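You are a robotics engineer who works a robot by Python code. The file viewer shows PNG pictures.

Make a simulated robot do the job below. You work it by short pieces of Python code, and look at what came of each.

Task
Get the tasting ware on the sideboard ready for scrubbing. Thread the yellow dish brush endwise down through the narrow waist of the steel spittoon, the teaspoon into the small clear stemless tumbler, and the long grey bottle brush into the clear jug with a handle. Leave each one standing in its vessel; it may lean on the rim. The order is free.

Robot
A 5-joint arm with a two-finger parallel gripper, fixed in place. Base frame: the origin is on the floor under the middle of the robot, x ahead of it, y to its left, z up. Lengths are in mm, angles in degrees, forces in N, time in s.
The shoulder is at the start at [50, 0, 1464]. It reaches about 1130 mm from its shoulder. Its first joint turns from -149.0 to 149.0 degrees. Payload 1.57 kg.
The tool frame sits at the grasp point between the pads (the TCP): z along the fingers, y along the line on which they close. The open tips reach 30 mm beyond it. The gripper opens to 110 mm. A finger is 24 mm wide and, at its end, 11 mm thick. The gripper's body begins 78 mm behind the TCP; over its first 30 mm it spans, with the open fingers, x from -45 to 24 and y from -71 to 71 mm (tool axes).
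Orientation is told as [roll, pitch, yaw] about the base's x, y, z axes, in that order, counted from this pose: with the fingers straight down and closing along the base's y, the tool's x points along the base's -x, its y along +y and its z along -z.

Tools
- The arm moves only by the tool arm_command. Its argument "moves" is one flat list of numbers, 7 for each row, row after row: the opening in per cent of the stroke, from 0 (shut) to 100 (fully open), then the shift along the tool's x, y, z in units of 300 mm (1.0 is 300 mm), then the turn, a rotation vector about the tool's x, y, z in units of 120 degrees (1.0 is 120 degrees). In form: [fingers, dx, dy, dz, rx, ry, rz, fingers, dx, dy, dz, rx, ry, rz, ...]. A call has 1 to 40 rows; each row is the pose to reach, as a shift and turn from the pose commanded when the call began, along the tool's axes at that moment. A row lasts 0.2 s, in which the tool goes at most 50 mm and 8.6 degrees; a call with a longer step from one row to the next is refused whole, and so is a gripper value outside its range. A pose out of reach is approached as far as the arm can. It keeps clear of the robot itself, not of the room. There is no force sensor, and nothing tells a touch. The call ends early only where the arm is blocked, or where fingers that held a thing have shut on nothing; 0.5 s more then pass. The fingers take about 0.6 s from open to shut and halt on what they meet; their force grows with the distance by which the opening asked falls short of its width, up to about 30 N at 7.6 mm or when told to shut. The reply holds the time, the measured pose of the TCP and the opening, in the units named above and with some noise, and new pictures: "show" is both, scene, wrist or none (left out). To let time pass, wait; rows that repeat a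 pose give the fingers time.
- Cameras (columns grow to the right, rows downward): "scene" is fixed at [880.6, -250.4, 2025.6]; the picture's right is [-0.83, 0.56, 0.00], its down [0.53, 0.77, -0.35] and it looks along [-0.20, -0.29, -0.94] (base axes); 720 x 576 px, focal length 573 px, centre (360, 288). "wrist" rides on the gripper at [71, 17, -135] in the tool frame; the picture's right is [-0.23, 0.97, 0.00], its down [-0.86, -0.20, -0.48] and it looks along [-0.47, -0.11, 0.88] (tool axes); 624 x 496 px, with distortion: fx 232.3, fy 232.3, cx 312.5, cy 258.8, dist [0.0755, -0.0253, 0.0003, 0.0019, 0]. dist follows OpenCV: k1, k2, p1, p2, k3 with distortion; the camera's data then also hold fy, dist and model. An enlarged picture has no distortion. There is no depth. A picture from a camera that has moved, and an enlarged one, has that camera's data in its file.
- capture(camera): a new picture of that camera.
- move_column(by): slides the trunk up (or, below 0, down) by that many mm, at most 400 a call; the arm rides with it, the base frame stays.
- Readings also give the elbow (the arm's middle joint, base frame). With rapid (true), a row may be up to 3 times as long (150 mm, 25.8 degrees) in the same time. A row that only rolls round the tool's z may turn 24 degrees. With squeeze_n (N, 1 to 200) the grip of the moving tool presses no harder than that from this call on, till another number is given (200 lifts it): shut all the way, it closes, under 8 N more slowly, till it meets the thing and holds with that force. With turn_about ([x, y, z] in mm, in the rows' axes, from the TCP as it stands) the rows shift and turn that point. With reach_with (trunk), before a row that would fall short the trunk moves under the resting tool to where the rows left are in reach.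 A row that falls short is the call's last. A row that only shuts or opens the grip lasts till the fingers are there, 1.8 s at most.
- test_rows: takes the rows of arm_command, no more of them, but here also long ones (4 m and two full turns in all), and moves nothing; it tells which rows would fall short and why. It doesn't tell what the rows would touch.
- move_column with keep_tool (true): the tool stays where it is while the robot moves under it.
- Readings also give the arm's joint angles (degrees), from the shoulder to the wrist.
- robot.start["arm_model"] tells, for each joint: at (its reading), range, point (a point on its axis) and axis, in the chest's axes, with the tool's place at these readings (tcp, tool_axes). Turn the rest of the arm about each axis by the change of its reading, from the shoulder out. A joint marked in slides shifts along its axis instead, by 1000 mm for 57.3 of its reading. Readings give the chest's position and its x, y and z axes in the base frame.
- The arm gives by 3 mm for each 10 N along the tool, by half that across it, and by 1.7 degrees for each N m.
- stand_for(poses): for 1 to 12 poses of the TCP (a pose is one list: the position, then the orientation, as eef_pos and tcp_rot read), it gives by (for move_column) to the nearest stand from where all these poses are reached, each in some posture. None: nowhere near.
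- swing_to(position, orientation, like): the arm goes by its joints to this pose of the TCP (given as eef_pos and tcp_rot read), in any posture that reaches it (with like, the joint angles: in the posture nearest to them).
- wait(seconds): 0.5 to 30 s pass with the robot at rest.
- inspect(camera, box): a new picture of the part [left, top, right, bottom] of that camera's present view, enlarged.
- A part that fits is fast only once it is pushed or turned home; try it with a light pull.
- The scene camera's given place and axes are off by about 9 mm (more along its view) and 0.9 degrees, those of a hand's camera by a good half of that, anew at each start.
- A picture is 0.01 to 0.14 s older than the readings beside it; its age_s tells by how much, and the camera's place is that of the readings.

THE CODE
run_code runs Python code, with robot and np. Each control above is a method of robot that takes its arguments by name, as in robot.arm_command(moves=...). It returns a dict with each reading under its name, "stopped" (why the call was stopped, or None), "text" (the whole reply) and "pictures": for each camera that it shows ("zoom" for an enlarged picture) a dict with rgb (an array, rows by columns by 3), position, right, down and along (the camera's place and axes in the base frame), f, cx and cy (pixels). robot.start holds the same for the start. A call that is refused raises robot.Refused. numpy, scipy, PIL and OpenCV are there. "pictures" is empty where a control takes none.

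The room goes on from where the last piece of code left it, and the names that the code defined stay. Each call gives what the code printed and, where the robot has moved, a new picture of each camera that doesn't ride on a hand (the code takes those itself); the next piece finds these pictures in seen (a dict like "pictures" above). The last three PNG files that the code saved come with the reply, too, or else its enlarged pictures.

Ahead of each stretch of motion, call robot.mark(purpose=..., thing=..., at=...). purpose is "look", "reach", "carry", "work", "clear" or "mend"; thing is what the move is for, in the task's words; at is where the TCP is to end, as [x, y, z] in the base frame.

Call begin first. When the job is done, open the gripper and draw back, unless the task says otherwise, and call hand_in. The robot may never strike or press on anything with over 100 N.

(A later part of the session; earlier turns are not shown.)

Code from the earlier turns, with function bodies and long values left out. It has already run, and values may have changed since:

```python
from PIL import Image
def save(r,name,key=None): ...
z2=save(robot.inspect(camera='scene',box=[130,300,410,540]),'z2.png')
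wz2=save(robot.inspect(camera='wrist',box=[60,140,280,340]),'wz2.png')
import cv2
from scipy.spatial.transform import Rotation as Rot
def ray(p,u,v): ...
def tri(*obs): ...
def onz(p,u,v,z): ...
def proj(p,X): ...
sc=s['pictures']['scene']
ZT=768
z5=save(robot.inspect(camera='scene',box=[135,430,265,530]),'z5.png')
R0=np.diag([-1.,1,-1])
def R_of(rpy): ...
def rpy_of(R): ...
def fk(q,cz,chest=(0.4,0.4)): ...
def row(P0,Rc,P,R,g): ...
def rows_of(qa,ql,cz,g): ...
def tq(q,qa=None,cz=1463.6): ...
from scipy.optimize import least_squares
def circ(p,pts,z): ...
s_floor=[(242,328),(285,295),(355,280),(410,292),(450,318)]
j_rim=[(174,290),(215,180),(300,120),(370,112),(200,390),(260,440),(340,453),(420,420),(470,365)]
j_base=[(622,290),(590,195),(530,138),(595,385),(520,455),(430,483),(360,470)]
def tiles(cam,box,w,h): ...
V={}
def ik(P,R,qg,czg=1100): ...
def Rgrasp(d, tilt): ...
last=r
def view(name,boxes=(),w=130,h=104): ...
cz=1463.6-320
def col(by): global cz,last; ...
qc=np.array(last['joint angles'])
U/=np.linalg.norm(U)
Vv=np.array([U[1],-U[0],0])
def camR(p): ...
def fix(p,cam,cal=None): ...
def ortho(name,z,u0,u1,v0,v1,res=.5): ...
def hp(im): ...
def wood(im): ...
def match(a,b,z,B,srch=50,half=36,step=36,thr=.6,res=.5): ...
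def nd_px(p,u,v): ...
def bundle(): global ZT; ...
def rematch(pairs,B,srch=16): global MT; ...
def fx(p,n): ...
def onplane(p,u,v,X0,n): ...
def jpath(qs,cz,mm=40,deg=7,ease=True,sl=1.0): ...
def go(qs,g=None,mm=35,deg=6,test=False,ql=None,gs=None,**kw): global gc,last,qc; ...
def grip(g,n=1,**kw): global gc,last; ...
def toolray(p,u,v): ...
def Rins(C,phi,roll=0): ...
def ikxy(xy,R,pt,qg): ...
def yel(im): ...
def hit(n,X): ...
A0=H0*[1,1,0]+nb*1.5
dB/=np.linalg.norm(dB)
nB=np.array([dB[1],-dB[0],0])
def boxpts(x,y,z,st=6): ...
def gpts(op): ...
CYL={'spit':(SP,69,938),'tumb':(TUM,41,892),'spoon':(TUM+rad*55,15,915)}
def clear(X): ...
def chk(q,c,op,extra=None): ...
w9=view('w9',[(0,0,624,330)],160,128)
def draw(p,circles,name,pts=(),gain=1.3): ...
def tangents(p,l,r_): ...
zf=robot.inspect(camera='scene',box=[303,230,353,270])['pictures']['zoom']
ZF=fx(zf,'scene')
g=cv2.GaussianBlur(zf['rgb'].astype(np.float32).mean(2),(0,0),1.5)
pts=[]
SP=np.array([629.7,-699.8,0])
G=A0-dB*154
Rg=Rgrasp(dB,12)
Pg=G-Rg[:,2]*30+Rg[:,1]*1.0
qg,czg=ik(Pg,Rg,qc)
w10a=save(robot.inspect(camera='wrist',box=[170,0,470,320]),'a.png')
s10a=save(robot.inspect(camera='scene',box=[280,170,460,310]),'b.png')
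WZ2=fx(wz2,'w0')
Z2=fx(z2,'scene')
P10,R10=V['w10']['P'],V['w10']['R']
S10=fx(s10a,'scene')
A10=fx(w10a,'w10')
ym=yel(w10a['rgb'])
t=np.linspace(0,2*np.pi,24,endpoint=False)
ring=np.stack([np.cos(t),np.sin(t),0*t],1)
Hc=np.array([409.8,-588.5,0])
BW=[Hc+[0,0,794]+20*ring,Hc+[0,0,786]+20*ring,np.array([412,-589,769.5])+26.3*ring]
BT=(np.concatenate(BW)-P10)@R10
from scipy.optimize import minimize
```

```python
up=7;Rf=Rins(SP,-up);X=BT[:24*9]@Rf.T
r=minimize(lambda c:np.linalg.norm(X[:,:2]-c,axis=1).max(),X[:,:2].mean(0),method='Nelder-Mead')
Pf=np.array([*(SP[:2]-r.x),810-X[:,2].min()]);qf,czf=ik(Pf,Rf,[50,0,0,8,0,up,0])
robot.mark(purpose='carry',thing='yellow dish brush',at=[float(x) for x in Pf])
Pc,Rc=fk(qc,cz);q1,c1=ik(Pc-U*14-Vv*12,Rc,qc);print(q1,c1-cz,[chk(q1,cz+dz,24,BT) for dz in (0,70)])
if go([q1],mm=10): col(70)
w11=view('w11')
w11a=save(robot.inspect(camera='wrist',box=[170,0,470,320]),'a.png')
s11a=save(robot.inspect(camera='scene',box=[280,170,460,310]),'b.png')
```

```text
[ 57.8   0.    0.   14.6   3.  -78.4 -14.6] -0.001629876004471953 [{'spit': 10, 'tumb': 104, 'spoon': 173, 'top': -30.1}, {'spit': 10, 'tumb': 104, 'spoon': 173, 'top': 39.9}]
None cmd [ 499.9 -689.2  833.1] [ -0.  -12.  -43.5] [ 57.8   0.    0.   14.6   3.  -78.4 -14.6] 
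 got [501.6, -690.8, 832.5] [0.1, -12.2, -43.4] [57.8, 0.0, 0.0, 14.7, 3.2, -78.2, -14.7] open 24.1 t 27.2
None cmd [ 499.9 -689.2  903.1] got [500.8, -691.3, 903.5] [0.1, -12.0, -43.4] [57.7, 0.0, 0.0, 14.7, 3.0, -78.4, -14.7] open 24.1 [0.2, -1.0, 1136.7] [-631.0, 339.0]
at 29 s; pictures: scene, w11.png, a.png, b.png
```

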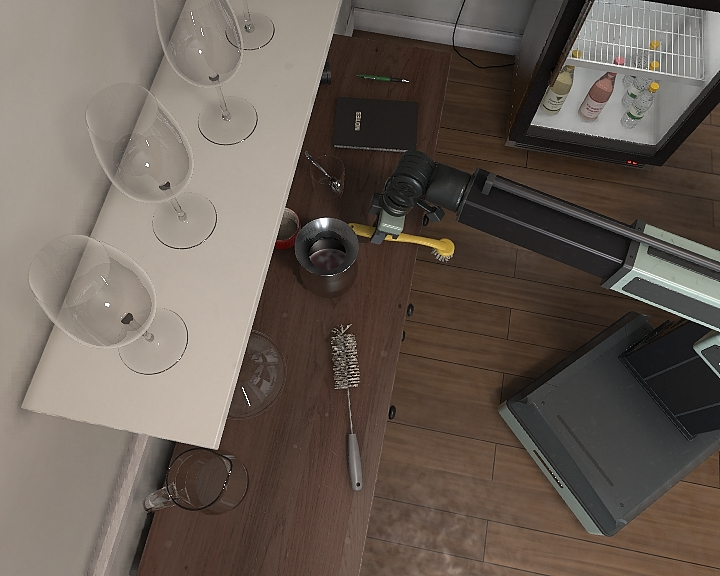

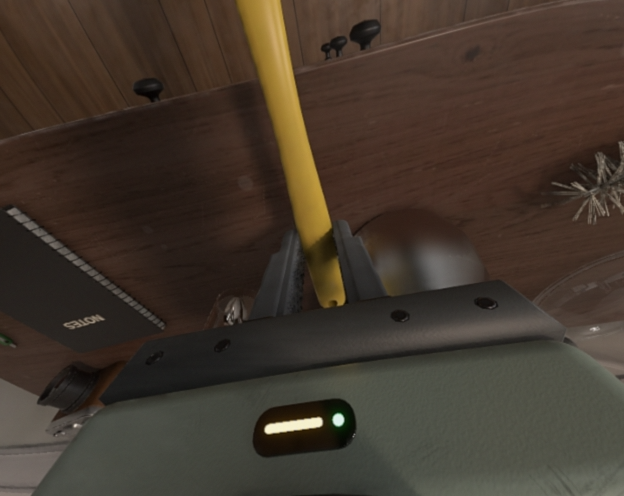

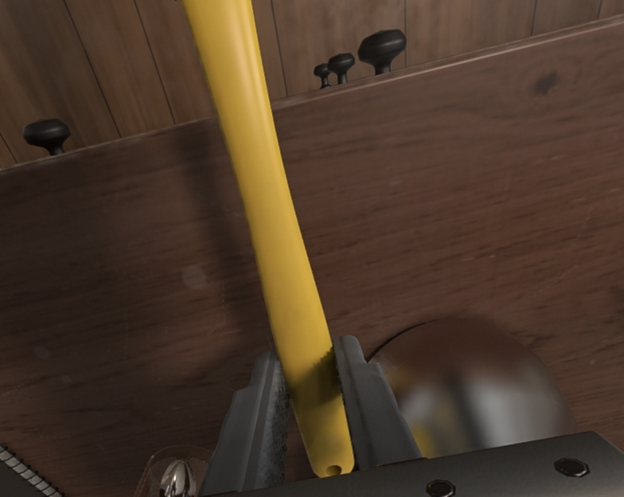

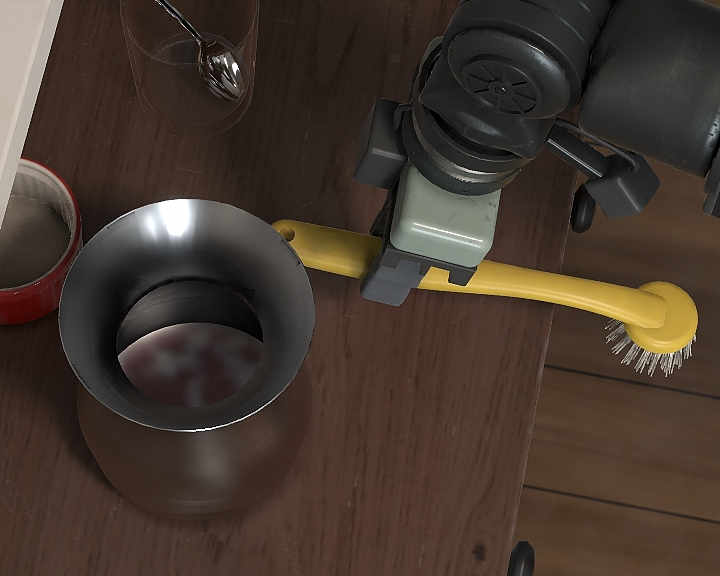

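```python
from math import comb
def bez(cp,n=24):
    cp=np.array(cp,float);m=len(cp)-1
    return [sum(comb(m,i)*t**i*(1-t)**(m-i)*cp[i] for i in range(m+1)) for t in np.linspace(0,1,n+1)[1:]]
def clear(X):
    out={}
    def sd(a,b): return np.where((a<0)&(b<0),np.maximum(a,b),np.hypot(np.maximum(a,0),np.maximum(b,0)))
    for k,(c,r,zt) in CYL.items():
        out[k]=round(float(sd(np.linalg.norm(X[:,:2]-c[:2],axis=1)-r,X[:,2]-zt).min()))
    out['top']=round(float(sd(752-X@Vv,X[:,2]-ZT).min()),1)
    out['shelf']=round(float(sd(sd(958-X@Vv,X@U-406),1275-X[:,2]).min()))
    return out
c1=qc.copy();c1[3]=5;c1[5]=-55;c1[6]=-8;c1[4]=2
c2=qf.copy();c2[0]=56;c2[3]=-1.5;c2[5]=4
qs=bez([qc,c1,c2,qf])
for q in qs: print(q,fk(q,cz)[0],chk(q,cz,24,BT))
go(qs,test=True)
```

```text
[ 57.8   0.    0.   13.4   2.9 -75.3 -13.8] [ 495.  -682.6  906.1] {'spit': 13, 'tumb': 107, 'spoon': 177, 'top': 51.5, 'shelf': 186}
[ 57.7   0.    0.   12.3   2.7 -71.8 -12.9] [ 491.3 -677.4  910.1] {'spit': 16, 'tumb': 109, 'spoon': 180, 'top': 51.2, 'shelf': 205}
[ 57.7   0.    0.   11.2   2.6 -68.1 -12.1] [ 488.6 -673.5  915.3] {'spit': 18, 'tumb': 111, 'spoon': 182, 'top': 49.8, 'shelf': 224}
[ 57.6   0.    0.   10.1   2.4 -64.1 -11.2] [ 486.9 -670.6  922. ] {'spit': 20, 'tumb': 114, 'spoon': 184, 'top': 47.6, 'shelf': 242}
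[ 57.5   0.    0.    9.1   2.2 -60.  -10.4] [ 486.  -668.6  930.1] {'spit': 21, 'tumb': 118, 'spoon': 185, 'top': 44.7, 'shelf': 257}
[ 57.4   0.    0.    8.2   2.1 -55.6  -9.5] [ 485.8 -667.2  939.7] {'spit': 22, 'tumb': 124, 'spoon': 187, 'top': 42.6, 'shelf': 269}
[ 57.3   0.    0.    7.3   1.9 -51.1  -8.6] [ 486.3 -666.3  950.8] {'spit': 22, 'tumb': 133, 'spoon': 191, 'top': 41.4, 'shelf': 272}
[ 57.1   0.    0.    6.5   1.7 -46.5  -7.8] [ 487.4 -665.6  963.3] {'spit': 31, 'tumb': 144, 'spoon': 198, 'top': 40.6, 'shelf': 271}
[ 56.9   0.    0.    5.7   1.5 -41.9  -7. ] [ 489.1 -665.   977.1] {'spit': 42, 'tumb': 157, 'spoon': 207, 'top': 39.6, 'shelf': 270}
[ 56.7   0.    0.    5.    1.3 -37.2  -6.2] [ 491.2 -664.3  992. ] {'spit': 47, 'tumb': 171, 'spoon': 218, 'top': 38.7, 'shelf': 250}
[ 56.5   0.    0.    4.5   1.1 -32.6  -5.4] [ 493.8 -663.5 1007.7] {'spit': 53, 'tumb': 180, 'spoon': 231, 'top': 41.4, 'shelf': 230}
[ 56.2   0.    0.    4.    1.  -28.   -4.7] [ 496.8 -662.5 1024.1] {'spit': 61, 'tumb': 189, 'spoon': 246, 'top': 50.8, 'shelf': 211}
[ 55.9   0.    0.    3.6   0.8 -23.6  -3.9] [ 500.3 -661.3 1040.7] {'spit': 73, 'tumb': 195, 'spoon': 254, 'top': 63.0, 'shelf': 192}
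[ 55.6   0.    0.    3.2   0.6 -19.3  -3.3] [ 504.4 -659.8 1057.4] {'spit': 69, 'tumb': 187, 'spoon': 261, 'top': 76.3, 'shelf': 174}
[ 55.2   0.    0.    3.    0.5 -15.2  -2.6] [ 509.  -658.4 1073.7] {'spit': 56, 'tumb': 181, 'spoon': 256, 'top': 90.5, 'shelf': 156}
[ 54.8   0.    0.    2.9   0.3 -11.3  -2.1] [ 514.5 -656.9 1089.4] {'spit': 43, 'tumb': 177, 'spoon': 250, 'top': 105.1, 'shelf': 139}
[54.4  0.   0.   2.9  0.2 -7.6 -1.5] [ 520.8 -655.7 1104.3] {'spit': 29, 'tumb': 174, 'spoon': 244, 'top': 119.6, 'shelf': 123}
[53.9  0.   0.   3.1  0.  -4.3 -1.1] [ 528.1 -655.  1118. ] {'spit': 17, 'tumb': 172, 'spoon': 239, 'top': 133.7, 'shelf': 109}
[53.4  0.   0.   3.3 -0.1 -1.3 -0.7] [ 536.7 -654.8 1130.4] {'spit': 8, 'tumb': 172, 'spoon': 235, 'top': 146.9, 'shelf': 96}
[52.9  0.   0.   3.7 -0.2  1.3 -0.3] [ 546.7 -655.6 1141.2] {'spit': 5, 'tumb': 174, 'spoon': 232, 'top': 158.9, 'shelf': 84}
[52.3  0.   0.   4.2 -0.2  3.4 -0. ] [ 558.4 -657.4 1150.2] {'spit': 15, 'tumb': 176, 'spoon': 230, 'top': 169.1, 'shelf': 71}
[51.7  0.   0.   4.9 -0.3  5.1  0.2] [ 572.  -660.4 1157.3] {'spit': 23, 'tumb': 180, 'spoon': 230, 'top': 177.4, 'shelf': 59}
[51.1  0.   0.   5.6 -0.3  6.3  0.3] [ 587.7 -664.8 1162.2] {'spit': 29, 'tumb': 185, 'spoon': 230, 'top': 183.3, 'shelf': 46}
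[50.4  0.   0.   6.6 -0.3  7.   0.3] [ 605.8 -670.7 1165. ] {'spit': 32, 'tumb': 190, 'spoon': 230, 'top': 186.5, 'shelf': 34}
21 would fall short: row 18, 19 (row 18: the arm can't take that pose from this posture; short by 28.0 mm and 4.0 degrees; another posture of the arm reaches the last pose; with reach_with the robot looks for a place from which the rows are in reach)
at 29 s; pictures: scene
```

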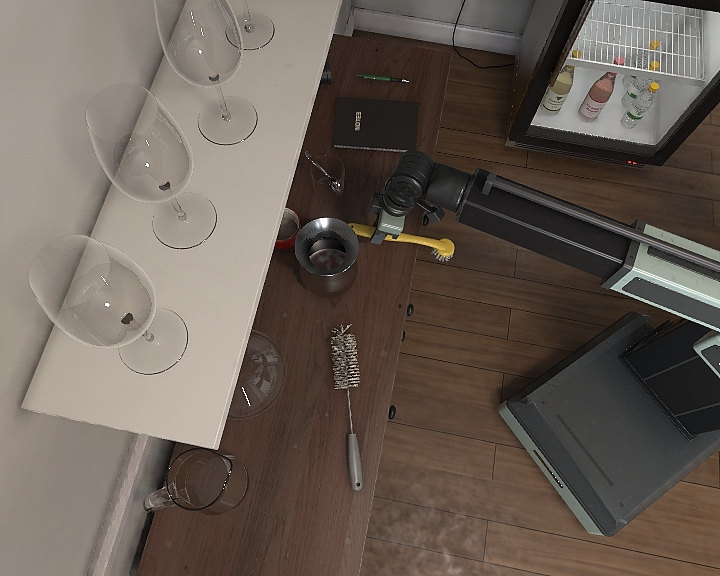

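```python
def Ryp(yaw,pitch,roll=0):
    # tool z at heading yaw, pitch above horizontal; roll 0 = camera below
    return Rot.from_euler('ZY',[yaw,-90-pitch],degrees=True).as_matrix()@R0@Rot.from_euler('z',roll,degrees=True).as_matrix()
def wrist_for(j1,sl,R,qg):
    f=lambda x:Rot.from_matrix(fk([j1,0,0,sl,*x],1000)[1].T@R).as_rotvec()*57.3
    return np.array([j1,0,0,sl,*least_squares(f,qg[4:]).x])
def par_path(ps,q):
    out=[]
    for p in ps:
        q=wrist_for(p[0],p[1],Ryp(*p[2:]),q);out.append(q)
    return out
def par_of(q):
    R=fk(q,1000)[1];z=R[:,2];yaw=np.degrees(np.arctan2(z[1],z[0]));pit=np.degrees(np.arcsin(z[2]))
    return np.array([q[0],q[3],yaw,pit,np.degrees(Rot.from_matrix(Ryp(yaw,pit).T@R).as_rotvec()[2])])
p0=par_of(qc);print(p0)
Rf=Ryp(-35,7);X=BT[:24*9]@Rf.T
r=minimize(lambda c:np.linalg.norm(X[:,:2]-c,axis=1).max(),X[:,:2].mean(0),method='Nelder-Mead')
Pf=np.array([*(SP[:2]-r.x),810-X[:,2].min()]);qf,czf=ik(Pf,Rf,[55,0,0,8,110,-20,-110]);print(Pf,qf,czf,r.fun,chk(qf,czf,50))
pf=par_of(qf)
c1=np.array([58.5,4.5,-41,-58,0]);c2=np.array([61,-1.5,-36,10,0])
qs=par_path(bez([p0,c1,c2,pf]),qc)
for q in qs: print(q,fk(q,cz)[0],chk(q,cz,24,BT))
go(qs,test=True)
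```

```text
[ 57.8  14.6 -43.5 -78.   -0. ]
[ 598.9 -678.1  988.6] [  56.8    0.     0.     7.4  108.3  -22.9 -106.9] 959.3799938763077 29.135928533554015 {'spit': 18, 'tumb': 168, 'spoon': 217, 'top': 79.9, 'shelf': 272}
[ 57.9   0.    0.   13.4   3.8 -75.8 -15.2] [ 495.4 -678.9  905.8] {'spit': 10, 'tumb': 113, 'spoon': 182, 'top': 53.5, 'shelf': 186}
[ 58.    0.    0.   12.2   4.8 -72.7 -15.9] [ 492.7 -670.4  909.5] {'spit': 9, 'tumb': 120, 'spoon': 190, 'top': 54.7, 'shelf': 206}
[ 58.1   0.    0.   11.    6.1 -69.3 -16.8] [ 491.4 -663.5  914.5] {'spit': 7, 'tumb': 127, 'spoon': 197, 'top': 54.1, 'shelf': 226}
[ 58.2   0.    0.   10.    7.6 -65.6 -17.8] [ 491.5 -657.9  921. ] {'spit': 5, 'tumb': 134, 'spoon': 203, 'top': 52.1, 'shelf': 245}
[ 58.4   0.    0.    8.9   9.3 -61.7 -19.1] [ 492.8 -653.3  929.2] {'spit': 2, 'tumb': 142, 'spoon': 208, 'top': 49.0, 'shelf': 261}
[ 58.5   0.    0.    8.   11.4 -57.6 -20.6] [ 495.1 -649.7  939. ] {'spit': -1, 'tumb': 150, 'spoon': 214, 'top': 46.0, 'shelf': 273}
[ 58.6   0.    0.    7.1  13.8 -53.4 -22.4] [ 498.2 -646.7  950.5] {'spit': 2, 'tumb': 160, 'spoon': 221, 'top': 44.5, 'shelf': 276}
[ 58.8   0.    0.    6.3  16.7 -49.1 -24.7] [ 501.7 -644.2  963.6] {'spit': 16, 'tumb': 173, 'spoon': 230, 'top': 44.2, 'shelf': 275}
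[ 58.9   0.    0.    5.5  20.1 -44.9 -27.4] [ 505.6 -642.   978.2] {'spit': 32, 'tumb': 184, 'spoon': 240, 'top': 42.8, 'shelf': 270}
[ 59.    0.    0.    4.9  24.2 -40.8 -30.7] [ 509.7 -640.   994. ] {'spit': 42, 'tumb': 193, 'spoon': 252, 'top': 40.9, 'shelf': 249}
[ 59.1   0.    0.    4.3  28.9 -36.9 -34.7] [ 513.7 -638.3 1010.9] {'spit': 53, 'tumb': 201, 'spoon': 262, 'top': 43.1, 'shelf': 228}
[ 59.1   0.    0.    3.9  34.6 -33.3 -39.5] [ 517.6 -636.6 1028.4] {'spit': 63, 'tumb': 211, 'spoon': 270, 'top': 53.6, 'shelf': 207}
[ 59.2   0.    0.    3.5  41.2 -30.1 -45.4] [ 521.4 -635.2 1046.2] {'spit': 68, 'tumb': 209, 'spoon': 277, 'top': 67.0, 'shelf': 187}
[ 59.2   0.    0.    3.3  48.9 -27.4 -52.2] [ 525.  -634.  1063.9] {'spit': 62, 'tumb': 203, 'spoon': 279, 'top': 81.8, 'shelf': 169}
[ 59.2   0.    0.    3.1  57.4 -25.3 -60. ] [ 528.7 -633.3 1081.2] {'spit': 49, 'tumb': 198, 'spoon': 271, 'top': 97.2, 'shelf': 151}
[ 59.1   0.    0.    3.1  66.5 -23.8 -68.3] [ 532.4 -633.2 1097.7] {'spit': 37, 'tumb': 195, 'spoon': 265, 'top': 113.0, 'shelf': 134}
[ 59.    0.    0.    3.1  75.6 -22.9 -76.7] [ 536.5 -633.8 1113. ] {'spit': 32, 'tumb': 193, 'spoon': 260, 'top': 128.4, 'shelf': 119}
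[ 58.8   0.    0.    3.3  84.3 -22.5 -84.7] [ 541.1 -635.5 1126.8] {'spit': 24, 'tumb': 193, 'spoon': 256, 'top': 143.0, 'shelf': 106}
[ 58.6   0.    0.    3.7  91.8 -22.6 -91.7] [ 546.7 -638.5 1138.9] {'spit': 9, 'tumb': 193, 'spoon': 252, 'top': 156.3, 'shelf': 94}
[ 58.4   0.    0.    4.1  98.1 -22.8 -97.5] [ 553.4 -642.8 1149. ] {'spit': 14, 'tumb': 194, 'spoon': 249, 'top': 167.7, 'shelf': 83}
[  58.1    0.     0.     4.7  102.9  -23.1 -101.9] [ 561.7 -648.8 1156.8] {'spit': 23, 'tumb': 194, 'spoon': 245, 'top': 176.9, 'shelf': 71}
[  57.7    0.     0.     5.5  106.3  -23.2 -105. ] [ 571.9 -656.7 1162.2] {'spit': 29, 'tumb': 194, 'spoon': 241, 'top': 183.3, 'shelf': 59}
[  57.3    0.     0.     6.3  108.1  -23.2 -106.7] [ 584.2 -666.4 1165. ] {'spit': 32, 'tumb': 193, 'spoon': 236, 'top': 186.6, 'shelf': 45}
[  56.8    0.     0.     7.4  108.3  -22.9 -106.9] [ 598.9 -678.1 1165. ] {'spit': 32, 'tumb': 191, 'spoon': 231, 'top': 186.5, 'shelf': 34}
24 every row is in reach
at 29 s; pictures: scene
```

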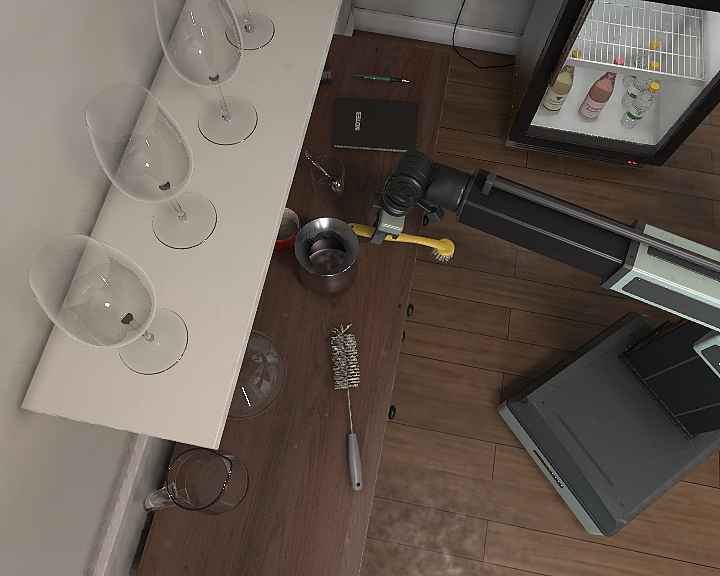

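```python
c1=np.array([60,3.0,-45,-63,0]);c2=np.array([61,-2.5,-38,13,0])
qs=par_path(bez([p0,c1,c2,pf],36),qc)
cl=[min(chk(q,cz,24,BT).values()) for q in qs];print(cl,min(q[3] for q in qs))
if min(cl[3:])>=20:
    robot.mark(purpose='carry',thing='yellow dish brush',at=[float(x) for x in Pf])
    go(qs)
    w12=view('w12')
    w12a=save(robot.inspect(camera='wrist',box=[170,0,470,320]),'a.png')
    s12a=save(robot.inspect(camera='scene',box=[270,170,430,298]),'b.png')
```

```text
[13, 16, 19, 20, 22, 23, 23, 22, 22, 20, 20, 25, 35, 45, 54.2, 52.3, 51.0, 53.8, 60.8, 70.5, 79, 69, 59, 50, 44, 39, 32, 22, 14, 17, 23, 28, 32, 34, 34, 32] 2.257248890612288
at 29 s; pictures: none, as the robot has not moved
```

```python
c1=np.array([60.3,2.8,-45,-64,0]);c2=np.array([61,-2.8,-38,17,0])
qs=par_path(bez([p0,c1,c2,pf],36),qc)
cl=[min(chk(q,cz,24,BT).values()) for q in qs];print(cl,min(q[3] for q in qs))
if min(cl[3:])>=19:
    robot.mark(purpose='carry',thing='yellow dish brush',at=[float(x) for x in Pf])
    go(qs)
    w12=view('w12')
    w12a=save(robot.inspect(camera='wrist',box=[170,0,470,320]),'a.png')
    s12a=save(robot.inspect(camera='scene',box=[270,170,430,298]),'b.png')
```

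```text
[14, 17, 20, 22, 24, 25, 25, 25, 24, 22, 22, 28, 38, 48, 54.9, 52.8, 52.3, 56.1, 64.3, 74.8, 77, 67, 58, 50, 45, 39, 30, 21, 18, 23, 29, 33, 36, 37, 36, 32] 2.074603571682247
at 29 s; pictures: none, as the robot has not moved
```

```python
robot.mark(purpose='carry',thing='yellow dish brush',at=[float(x) for x in Pf])
go(qs)
w12=view('w12')
w12a=save(robot.inspect(camera='wrist',box=[170,0,470,320]),'a.png')
s12a=robot.inspect(camera='scene',box=[270,170,430,298])['pictures']['zoom']
draw(fx(s12a,'scene'),[((*SP[:2],915),37.5),((*SP[:2],953.5),65.6)],'b.png',pts=(V['w12']['P']+BT@V['w12']['R'].T)[::2])
```

```text
None cmd [ 598.9 -678.1 1165. ] [-180.  -83.  145.] [  56.8    0.     0.     7.4  108.3  -22.9 -106.9] 
 got [599.1, -678.2, 1165.7] [-179.0, -83.2, 143.9] [56.9, 0.0, 0.0, 7.4, 107.6, -23.0, -106.4] open 24.1 t 34.4
at 34 s; pictures: scene, w12.png, a.png, b.png
```

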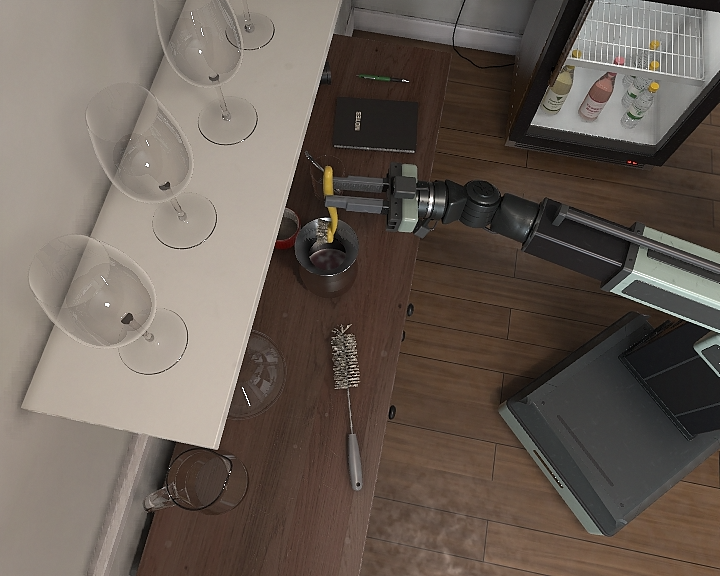

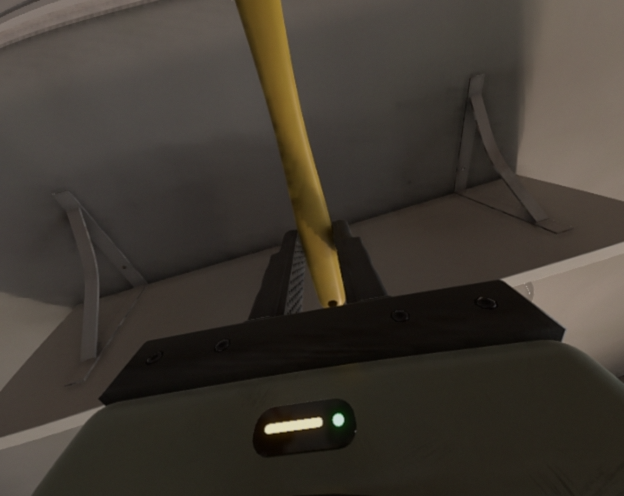

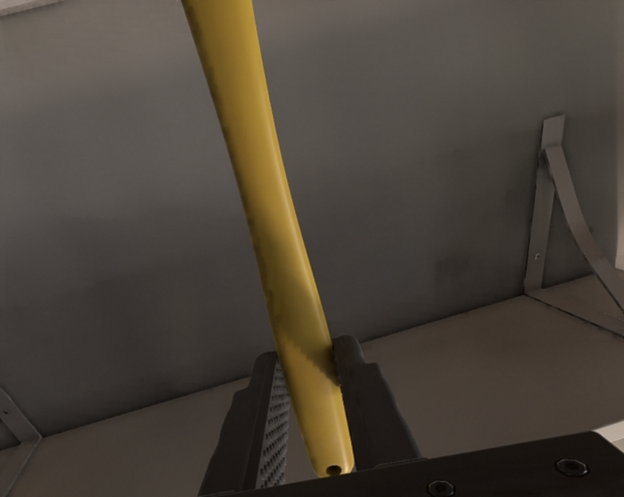

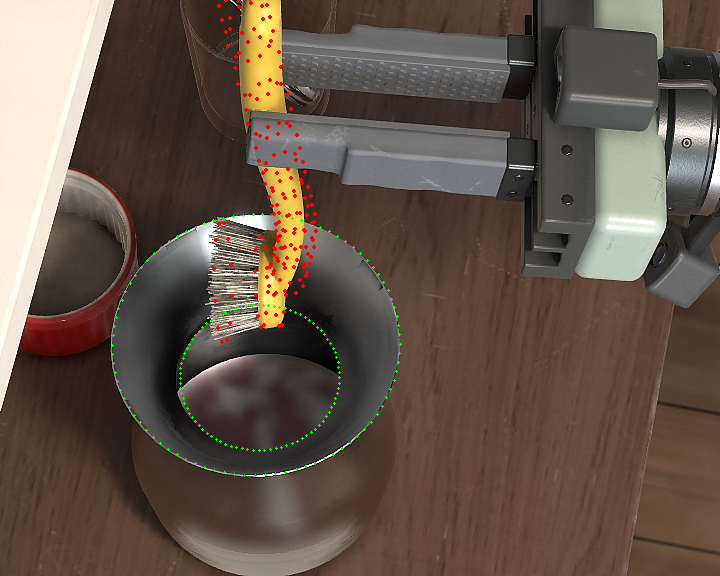

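```python
sh12=robot.inspect(camera='wrist',box=[420,60,624,310])['pictures']['zoom'];Image.fromarray(sh12['rgb']).save('c.png')
col(-177)
w13=view('w13');import os;os.remove('w13.png')
w13a=save(robot.inspect(camera='wrist',box=[100,0,520,330]),'a.png')
s13a=save(robot.inspect(camera='scene',box=[280,200,400,296]),'b.png')
```

```text
None cmd [ 598.9 -678.1  988. ] got [599.5, -679.7, 989.1] [-178.7, -83.0, 143.8] [56.9, 0.0, 0.0, 7.5, 108.1, -23.0, -106.9] open 24.1 [1.5, 0.9, 960.2] [-454.0, 516.0]
at 37 s; pictures: scene, c.png, a.png, b.png
```

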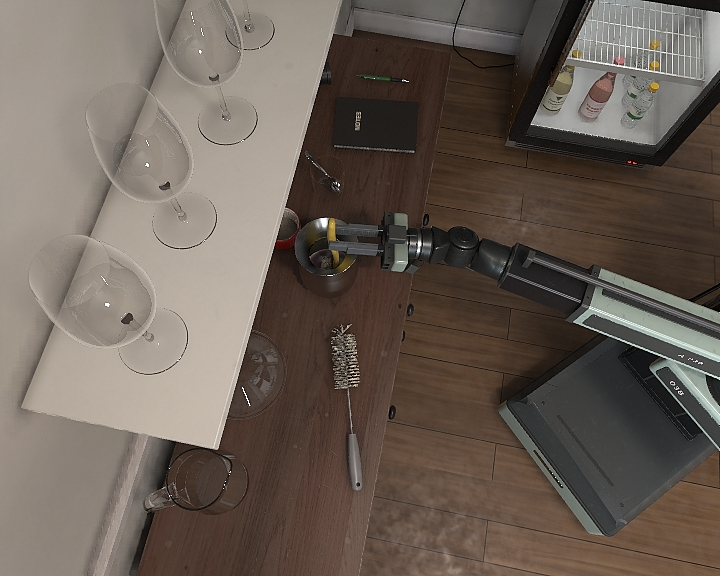

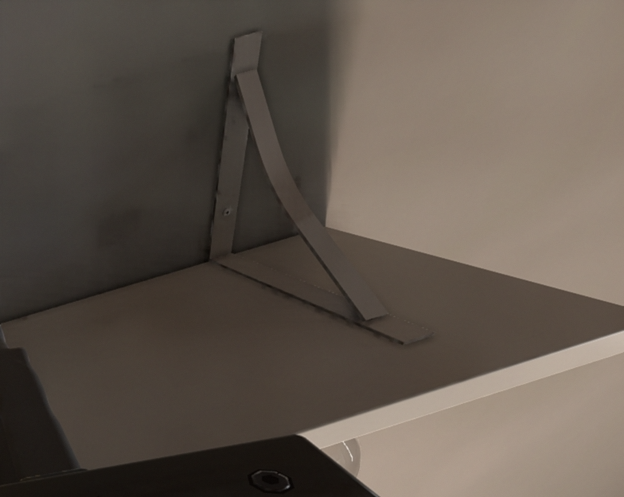

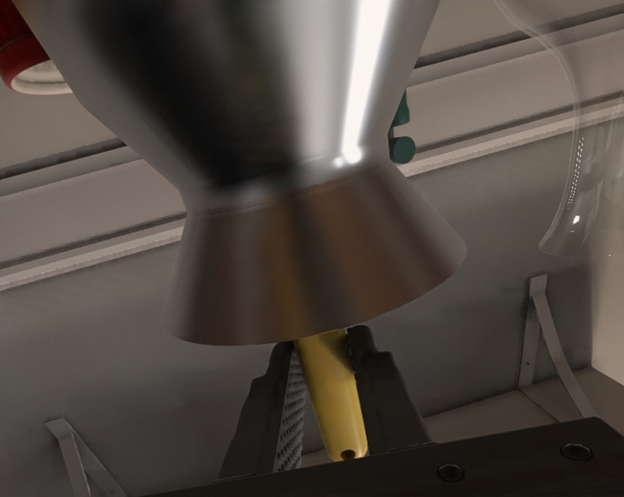

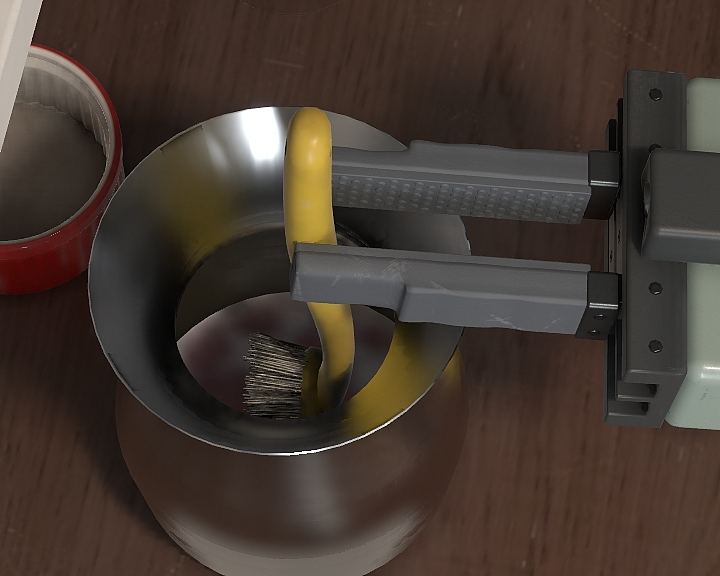

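```python
robot.mark(purpose='clear',thing='yellow dish brush',at=[float(x) for x in last['eef_pos']])
grip(50)
w14=view('w14')
s14a=save(robot.inspect(camera='scene',box=[280,200,400,296]),'a.png')
bb=save(robot.inspect(camera='scene',box=[240,315,460,495]),'b.png')
SH=fx(sh12,'w12');SC=fx(sc,'scene')
for zu in (1275,1285,1295,1305):
    print(zu,[(round(onz(SH,u,v,zu)@U),round(onz(SH,u,v,zu)@Vv)) for u,v in ((327,227),(620,306),(620,328),(310,430))],[(round(onz(SC,u,v,zu+20)@U),round(onz(SC,u,v,zu+20)@Vv)) for u,v in ((22,406),(218,448))])
```

```text
None [599.5, -679.7, 989.1] [-178.7, -83.1, 143.8] open 55.1 t 37.6
1275 [(332, 1131), (330, 946), (308, 932), (128, 931)] [(402, 1219), (402, 964)]
1285 [(352, 1149), (350, 955), (327, 940), (138, 939)] [(402, 1213), (403, 962)]
1295 [(373, 1167), (371, 964), (346, 948), (148, 947)] [(403, 1207), (403, 960)]
1305 [(393, 1185), (391, 972), (365, 956), (158, 955)] [(403, 1201), (404, 957)]
at 38 s; pictures: scene, w14.png, a.png, b.png
```

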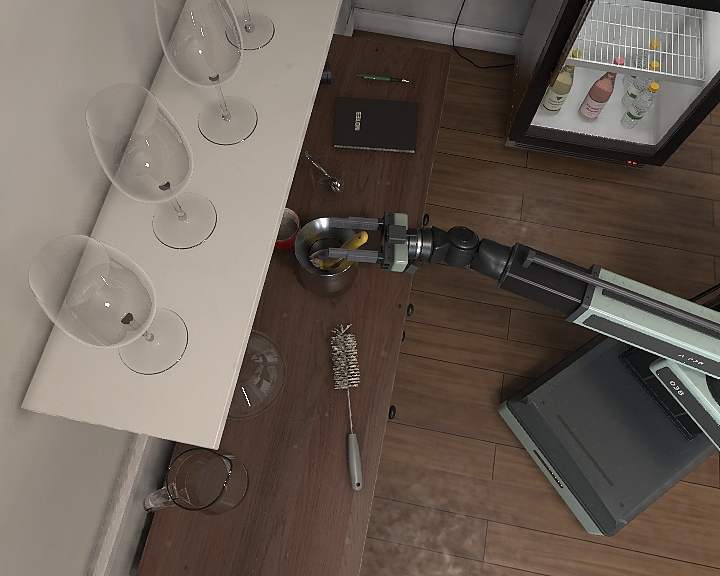

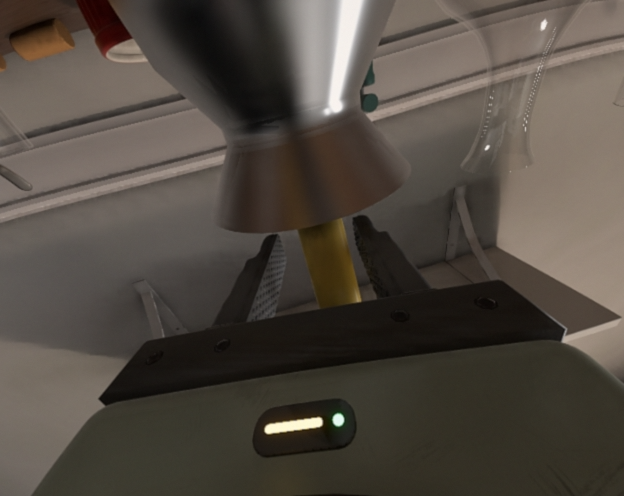

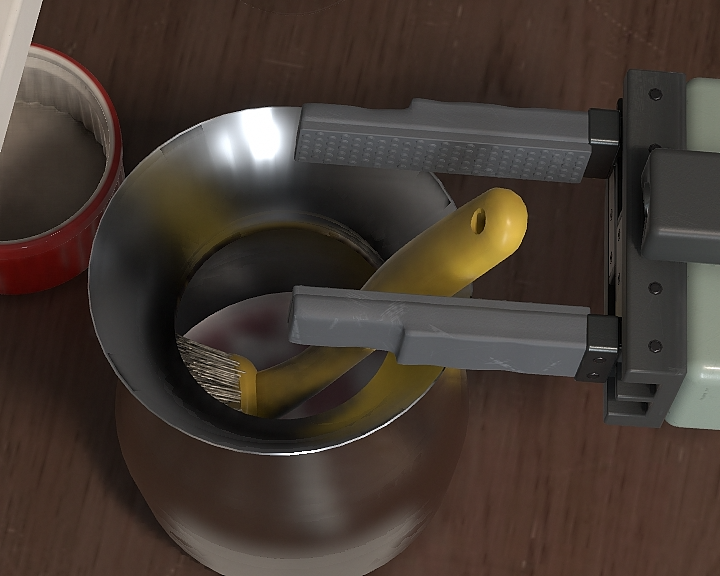

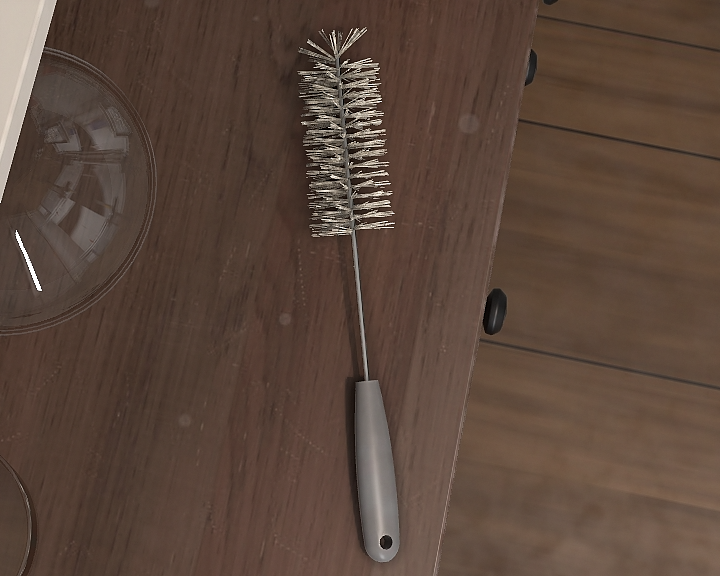

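```python
BB=fx(bb,'scene');W9=fx(w9,'w9');W14=fx(w14,'w14');Z2=fx(z2,'scene');Z5=fx(z5,'scene')
print('tuft root',tri((BB,337,56),(W9,612,203)))
Eb=onz(BB,383,562,808);Wb=onz(BB,366.5,381,812);B0=onz(BB,354,231,819);Tb=onz(BB,337,56,826);Tt=onz(BB,335,29,827)
print(Eb,Wb,B0,Tb,Tt,[round(np.linalg.norm(x-Eb)) for x in (Wb,B0,Tb,Tt)])
print('bristle dia',np.linalg.norm(onz(BB,304,150,823)-onz(BB,388,142,823)),'handle w',np.linalg.norm(onz(BB,358,470,809)-onz(BB,393,467,809)))
print('decanter',circ(Z2,[(315,73),(360,93),(390,135),(399,175),(385,225),(345,268),(300,284),(260,286)],ZT+30))
dc=circ(Z2,[(315,73),(360,93),(390,135),(399,175),(385,225),(345,268),(300,284),(260,286)],ZT+30)[0]
o,e=ray(W14,497,168);t=((dc[:2]-o[:2])@e[:2])/(e[:2]@e[:2]);print('dec top',o+t*e,np.r_[dc[:2],0]@U,np.r_[dc[:2],0]@Vv)
print('jug base',circ(Z5,j_base,ZT+10),circ(Z5,[(333,310),(350,245),(400,183),(345,380),(385,432)],ZT+8))
for h in (180,200,220): print('jug',h,circ(Z5,j_rim,ZT+h))
j14=save(robot.inspect(camera='wrist',box=[420,0,624,200]),'a.png')
hb2=save(robot.inspect(camera='scene',box=[305,420,405,500]),'b.png')
```

```text
tuft root (array([ 686.8, -554.8,  840.6]), [1.5, 1.5])
[ 839.4 -273.8  808. ] [ 786.9 -371.   812. ] [ 740.7 -455.3  819. ] [ 685.1 -559.9  826. ] [ 675.8 -576.4  827. ] [111, 207, 326, 345]
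bristle dia 56.37261730706597 handle w 22.323332826395184
decanter (array([ 914.2, -603.7,   95.6]), np.float64(1.2790577852756257))
dec top [ 914.2 -598.4 1045.3] 225.58273023968502 1072.0618281693621
jug base (array([1065.5, -445.3,   61.9]), np.float64(1.3168454205853024)) (array([1056. , -437.7,   53.3]), np.float64(0.07990322016760842))
jug 180 (array([1062.8, -443.2,   50.5]), np.float64(0.37047881893228407))
jug 200 (array([1059. , -439.6,   49.6]), np.float64(0.3633857878393414))
jug 220 (array([1055.2, -436. ,   48.6]), np.float64(0.35629275676046035))
at 38 s; pictures: a.png, b.png
```

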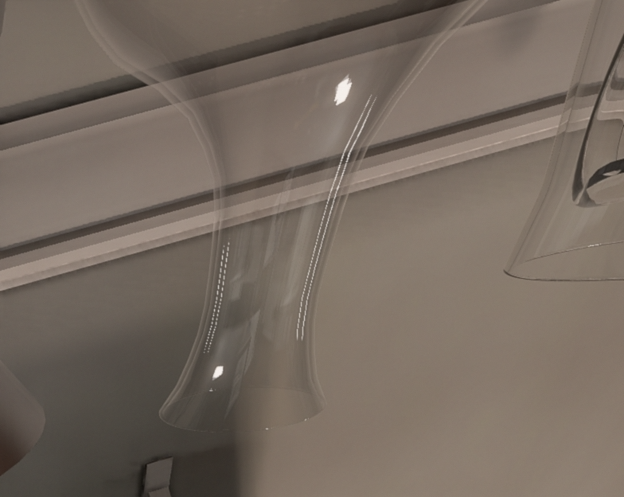

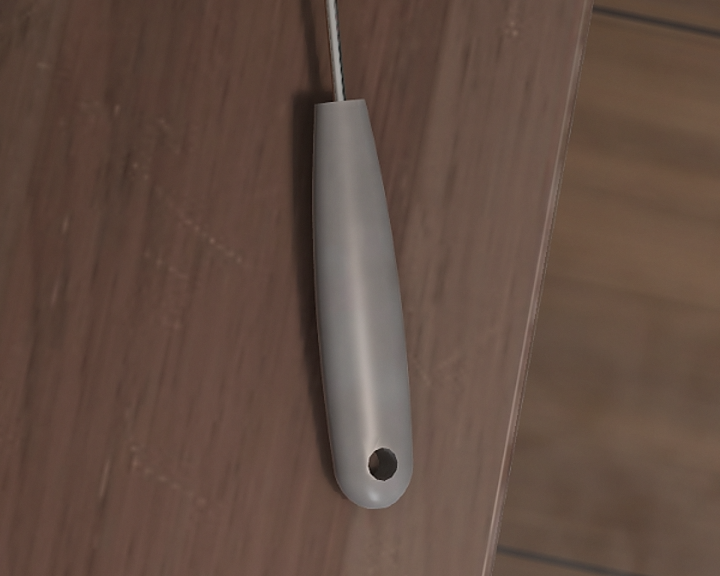

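```python
J14=fx(j14,'w14')
for uv in ((533,182),(522,168),(538,200)): print('spout',tri((J14,504,271),(Z5,*uv)))
for h in (185,190,195,200):
    c=circ(Z5,j_rim,ZT+h)[0];t=np.linspace(0,2*np.pi,720);uv=proj(J14,np.stack([c[0]+c[2]*np.cos(t),c[1]+c[2]*np.sin(t),0*t+ZT+h],1));m=abs(uv[:,0]-620)<1;print(h,c,uv[m,1].min(),uv[m,1].max(),'seen 241 280')
Eb=onz(BB,383,562,809);Wb=onz(BB,366.5,381,819);B0=onz(BB,354,231,828);Tb=onz(BB,337,56,839.5);Tt=onz(BB,335,29,841)
ax=(Tb-Eb)/np.linalg.norm(Tb-Eb);print(Eb,ax*100,[round(np.linalg.norm(x-Eb)) for x in (Wb,B0,Tb,Tt)])
Gc=Eb+ax*68
Rg=Rgrasp(ax,-5.4);Pg=Gc-Rg[:,2]*18.5
qg,czg=ik(Pg,Rg,[24,0,0,17,0,-90,-84]);print(Gc,Pg,qg,czg,par_of(qg),par_of(qc))
DEC=np.array([914,-602.,0]);JUG=np.array([1061,-441.5,0])
S14=fx(s14a,'scene');top=onz(S14,500,212,1035);print('dish brush top',top)
CYL.update(dec=(DEC,98,900),decn=(DEC,45,1052),jug=(JUG,64,997),spout=(np.array([1010,-452.,0]),20,997),dish=(top*[1,1,0],20,1048))
print(chk(qg,czg,50))
```

```text
spout (array([1001.9, -464.4,  995.8]), [32.5, 32.5])
spout (array([1002.1, -467.1,  996.2]), [29.7, 29.7])
spout (array([1003.8, -461.4,  996. ]), [35.1, 35.1])
185 [1061.8 -442.3   50.3] 185.67674066867977 215.7381334715082 seen 241 280
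190 [1060.9 -441.4   50.1] 195.81749641207455 227.16937848154816 seen 241 280
195 [1059.9 -440.5   49.8] 205.69998581912074 238.6343982810978 seen 241 280
200 [1059.  -439.6   49.6] 215.69623899674275 249.86204447842283 seen 241 280
[ 839.4 -273.8  809. ] [-47.2 -87.6   9.5] [110, 206, 323, 341]
[ 807.3 -333.4  815.4] [ 808.1 -331.8  833.8] [ 22.1   0.    0.   17.7  -5.4 -90.6 -83.9] 1070.6592026284554 [  22.1   17.7 -118.3  -84.6 -180. ] [ 56.8   7.4 -35.    7.   -0. ]
dish brush top [ 577.5 -646.6 1035. ]
{'spit': 264, 'tumb': 516, 'spoon': 572, 'dec': 136, 'decn': 189, 'jug': 149, 'spout': 153, 'dish': 289, 'top': 3.0, 'shelf': 201}
at 38 s; pictures: none, as the robot has not moved
```

```python
cs=[]
for h in (200,210,220,230):
    c=circ(Z5,j_rim,ZT+h)[0];t=np.linspace(0,2*np.pi,720);uv=proj(J14,np.stack([c[0]+c[2]*np.cos(t),c[1]+c[2]*np.sin(t),0*t+ZT+h],1));m=abs(uv[:,0]-620)<1;print(h,c,uv[m,1].min(),uv[m,1].max(),uv[uv[:,0].argmin()])
c=circ(Z5,j_rim,ZT+213)[0]
draw(J14,[((c[0],c[1],ZT+213),c[2])],'a.png')
draw(Z5,[((c[0],c[1],ZT+213),c[2]),((c[0],c[1],ZT+8),53.5),((c[0],c[1],ZT+50),60)],'b.png')
```

```text
200 [1059.  -439.6   49.6] 215.69623899674275 249.86204447842283 [502.7 246.2]
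210 [1057.1 -437.8   49.1] 235.3118537795362 272.12766681934426 [501.3 265.6]
220 [1055.2 -436.    48.6] 254.6705988127365 293.97145047152753 [500.  284.5]
230 [1053.3 -434.2   48.1] 273.67131730898643 315.3986167294974 [498.6 303.1]
at 38 s; pictures: a.png, b.png
```

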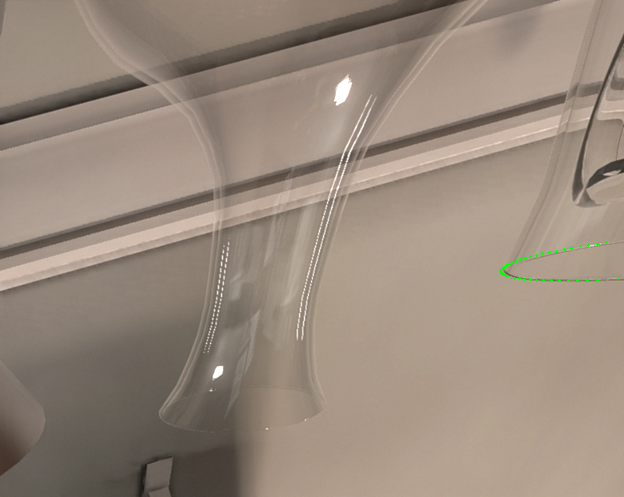

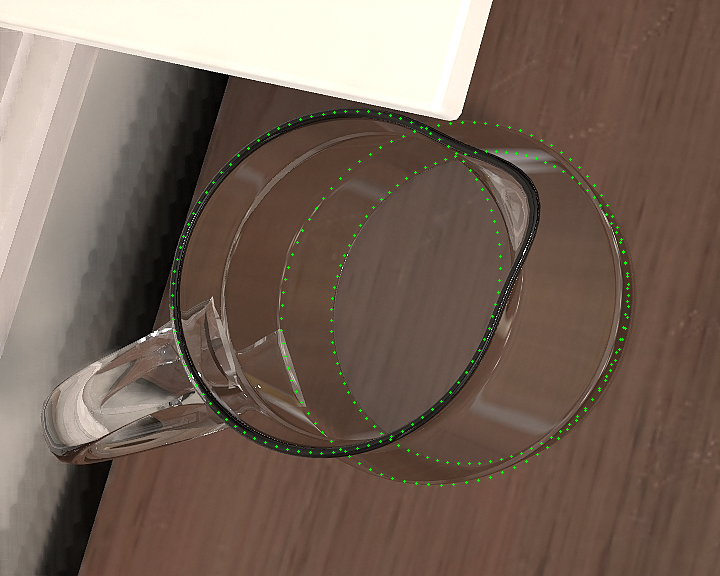

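```python
JUG=np.array([1056.5,-437.3,0])
for uv in ((504,271),(523,235),(540,195),(552,155),(566,110),(598,5)):
    o,e=ray(J14,*uv);t=((JUG[:2]-o[:2])@e[:2])/(e[:2]@e[:2]);X=o+t*e;print('sil r',np.linalg.norm((X-JUG)[:2]).round(1),'z',X[2].round())
for h in (160,175,190): print(h,circ(Z5,[(221,290),(240,215),(290,163),(350,137),(235,355),(270,405)],ZT+h))
CYL.update(jug=(JUG,52,1015),jugb=(JUG,63,940),spout=(np.array([1008,-448.,0]),20,1017),jugh=(np.array([1130,-420.,0]),35,1000))
SG=82;Gc=Eb+ax*SG
Rg=Rgrasp(ax,10);Pg=Gc-Rg[:,2]*18
qg,czg=ik(Pg,Rg,[24,0,0,17,10,-90,-84]);print(Gc,Pg,qg,czg,chk(qg,czg,45))
def rod(Eb,ax):
    n1=np.cross(ax,[0,0,1]);n1/=np.linalg.norm(n1);n2=np.cross(ax,n1);t=np.linspace(0,2*np.pi,16,endpoint=False)
    return np.concatenate([Eb+ax*s_+r_*(np.outer(np.cos(t),n1)+np.outer(np.sin(t),n2)) for s_,r_ in [(0,4),(10,11),(25,11),(40,11),(55,11),(70,10),(90,9),(110,7),(140,1.5),(170,1.5),(206,28),(235,28),(265,28),(295,28),(320,28),(341,22)]])
RT=(rod(Eb,ax)-Pg)@Rg;axT=Rg.T@ax;EbT=Rg.T@(Eb-Pg)
def clear(X):
    out={}
    def sd(a,b): return np.where((a<0)&(b<0),np.maximum(a,b),np.hypot(np.maximum(a,0),np.maximum(b,0)))
    for k,(c,r,zt) in CYL.items():
        out[k]=round(float(sd(np.linalg.norm(X[:,:2]-c[:2],axis=1)-r,X[:,2]-zt).min()))
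    out['top']=round(float(sd(752-X@Vv,X[:,2]-ZT).min()),1)
    out['shelf']=round(float(sd(sd(956-X@Vv,X@U-404),1305-X[:,2]).min()))
    return {k:v for k,v in out.items() if v<90 or v==min(out.values())}
for yaw,pit,rol in ((-45,15.4,0),(-45,15.4,2),(-45,15.4,-2),(-42,16,-2),(-42,16,2)):
    Rf=Ryp(yaw,pit,rol);mid=Rf@(EbT+axT*270);tipz=(RT@Rf.T)[:,2].min()
    Ph=np.array([*(JUG-mid)[:2],1033-tipz]);qf,czh=ik(Ph,Rf,[18,0,0,21,-120,-30,117]);print(yaw,pit,rol,Ph,qf,czh,chk(qf,czh,18,RT))
czu=czg+55
qs=bez([qc,qc+(qg-qc)*np.array([.4,0,0,.1,.3,.3,.3]),qg],20)
for q in qs: print(q,fk(q,czu)[0],chk(q,czu,55))
print(czu-cz,[chk(qc,c,55) for c in np.linspace(cz,czu,5)])
go(qs,test=True)
```

```text
sil r 47.6 z 1013.0
sil r 45.7 z 995.0
sil r 45.4 z 976.0
sil r 47.1 z 958.0
sil r 48.6 z 939.0
sil r 52.0 z 898.0
160 (array([1060.1, -442.3,   44.5]), np.float64(0.6819625913392784))
175 (array([1057.3, -439.6,   43.9]), np.float64(0.6723541251319958))
190 (array([1054.6, -437. ,   43.2]), np.float64(0.6627456584772133))
[ 800.7 -345.7  816.8] [ 799.2 -348.4  834.5] [ 27.8   0.    0.   17.5  10.  -89.9 -89.6] 1068.7254505815927 {'spit': 209, 'tumb': 462, 'spoon': 517, 'dec': 109, 'decn': 156, 'jug': 157, 'spout': 149, 'dish': 232, 'jugb': 146, 'jugh': 241, 'top': 3.0, 'shelf': 197}
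-45 15.4 0 [1044.3 -425.1 1287.2] [  17.6    0.     0.    20.2 -120.9  -31.2  117.1] 1223.8466576413555 {'jug': 18, 'spout': 18, 'jugh': 38, 'shelf': 15}
-45 15.4 2 [1039.8 -429.6 1287.8] [  17.9    0.     0.    20.  -121.2  -30.8  119.5] 1224.4301699664127 {'jug': 18, 'spout': 19, 'jugh': 38, 'shelf': 9}
-45 15.4 -2 [1048.8 -420.6 1287.8] [  17.2    0.     0.    20.4 -120.6  -31.5  114.7] 1224.430842580319 {'jug': 18, 'spout': 18, 'jugh': 39, 'shelf': 13}
-42 16 -2 [1046.5 -419.8 1287.6] [  17.9    0.     0.    19.9 -125.1  -28.6  119.7] 1221.8651928389108 {'jug': 18, 'spout': 18, 'jugh': 39, 'shelf': 14}
-42 16 2 [1038.  -429.2 1287.6] [  18.7    0.     0.    19.7 -125.9  -28.   124.6] 1221.864630996264 {'jug': 18, 'spout': 19, 'jugh': 38, 'shelf': 8}
[  55.7    0.     0.     7.5  105.2  -25.  -106.4] [ 619.4 -660.5 1150.3] {'dish': 47}
[  54.5    0.     0.     7.7  102.   -27.2 -105.8] [ 640.1 -641.9 1146.5] {'dish': 43}
[  53.2    0.     0.     7.9   98.5  -29.5 -105.2] [ 660.8 -622.4 1141.3] {'dish': 44}
[  52.     0.     0.     8.1   94.9  -32.  -104.6] [ 681.4 -602.1 1134.7] {'dish': 50}
[  50.7    0.     0.     8.4   91.1  -34.6 -103.9] [ 701.5 -580.9 1126.4] {'dish': 59}
[  49.4    0.     0.     8.7   87.   -37.4 -103.2] [ 720.8 -559.  1116.4] {'dish': 70}
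[  48.     0.     0.     9.1   82.8  -40.2 -102.4] [ 739.2 -536.7 1104.7] {'dish': 79}
[  46.6    0.     0.     9.5   78.4  -43.3 -101.6] [ 756.3 -514.  1091.1] {'dish': 90}
[  45.2    0.     0.     9.9   73.8  -46.4 -100.8] [ 771.7 -491.5 1075.7] {'decn': 90}
[  43.8    0.     0.    10.4   69.   -49.7 -100. ] [ 785.3 -469.3 1058.7] {'decn': 90}
[ 42.3   0.    0.   10.9  64.  -53.1 -99.1] [ 796.7 -447.8 1040.3] {'decn': 99}
[ 40.8   0.    0.   11.5  58.7 -56.7 -98.2] [ 805.7 -427.6 1020.7] {'decn': 113}
[ 39.3   0.    0.   12.1  53.3 -60.4 -97.2] [ 812.3 -408.9 1000.4] {'dec': 119}
[ 37.8   0.    0.   12.7  47.7 -64.2 -96.2] [ 816.4 -392.3  979.8] {'dec': 114}
[ 36.2   0.    0.   13.4  41.9 -68.1 -95.2] [ 818.  -378.   959.6] {'dec': 116}
[ 34.6   0.    0.   14.2  35.9 -72.2 -94.1] [ 817.3 -366.5  940.4] {'top': 99.5}
[ 32.9   0.    0.   14.9  29.8 -76.4 -93. ] [ 814.6 -357.8  923. ] {'top': 83.2}
[ 31.3   0.    0.   15.7  23.4 -80.8 -91.9] [ 810.3 -352.   908.2] {'top': 70.3}
[ 29.6   0.    0.   16.6  16.8 -85.3 -90.8] [ 805.  -349.   896.8] {'top': 61.7}
[ 27.8   0.    0.   17.5  10.  -89.9 -89.6] [ 799.2 -348.4  889.5] {'top': 58.0}
164.95415843156502 [{'spit': 18, 'dish': -6, 'top': 79.3}, {'spit': 59, 'dish': -6}, {'spit': 80, 'dish': 3}, {'dish': 36}, {'dish': 53}]
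23 every row is in reach
at 38 s; pictures: scene
```

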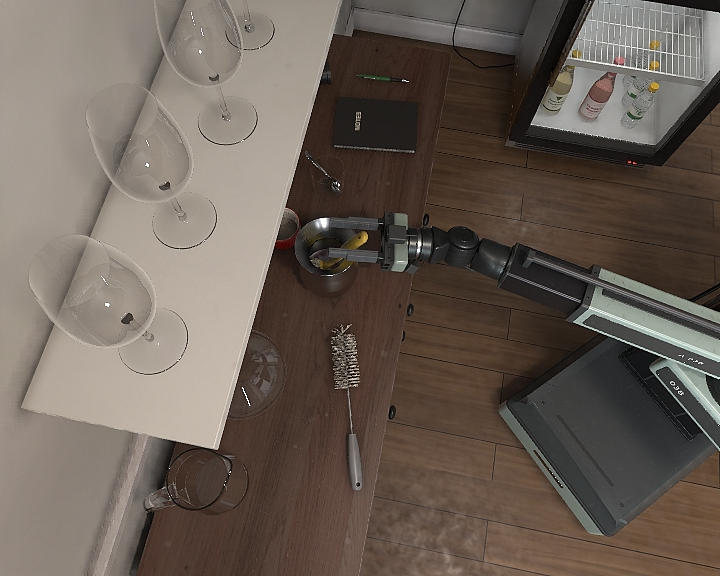

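```python
w14a=save(robot.inspect(camera='wrist',box=[250,195,410,325]),'a.png')
W14a=fx(w14a,'w14');ym=(w14a['rgb'][...,1].astype(float)+1)/(w14a['rgb'][...,2]+1.)>1.8
cen=[]
for v in (160,380):
    i=np.where(ym[v])[0];cen.append(((i[0]+i[-1])/2,v));print(i[0],i[-1])
o,e1=ray(W14a,*cen[0]);_,e2=ray(W14a,*cen[1]);n_=np.cross(e1,e2)
for uv in ((500,215),(450,250),(400,290)):
    X=onplane(S14,*uv,o,n_);print(X,V['w14']['R'].T@(X-V['w14']['P']))
```

```text
199 373
261 425
[ 573.6 -651.9 1019.3] [-34.5   7.9 -33.3]
[ 585.7 -662.5  988.6] [ -2.    6.2 -21. ]
[ 598.5 -673.9  951.8] [36.5  4.3 -8.6]
at 38 s; pictures: a.png
```

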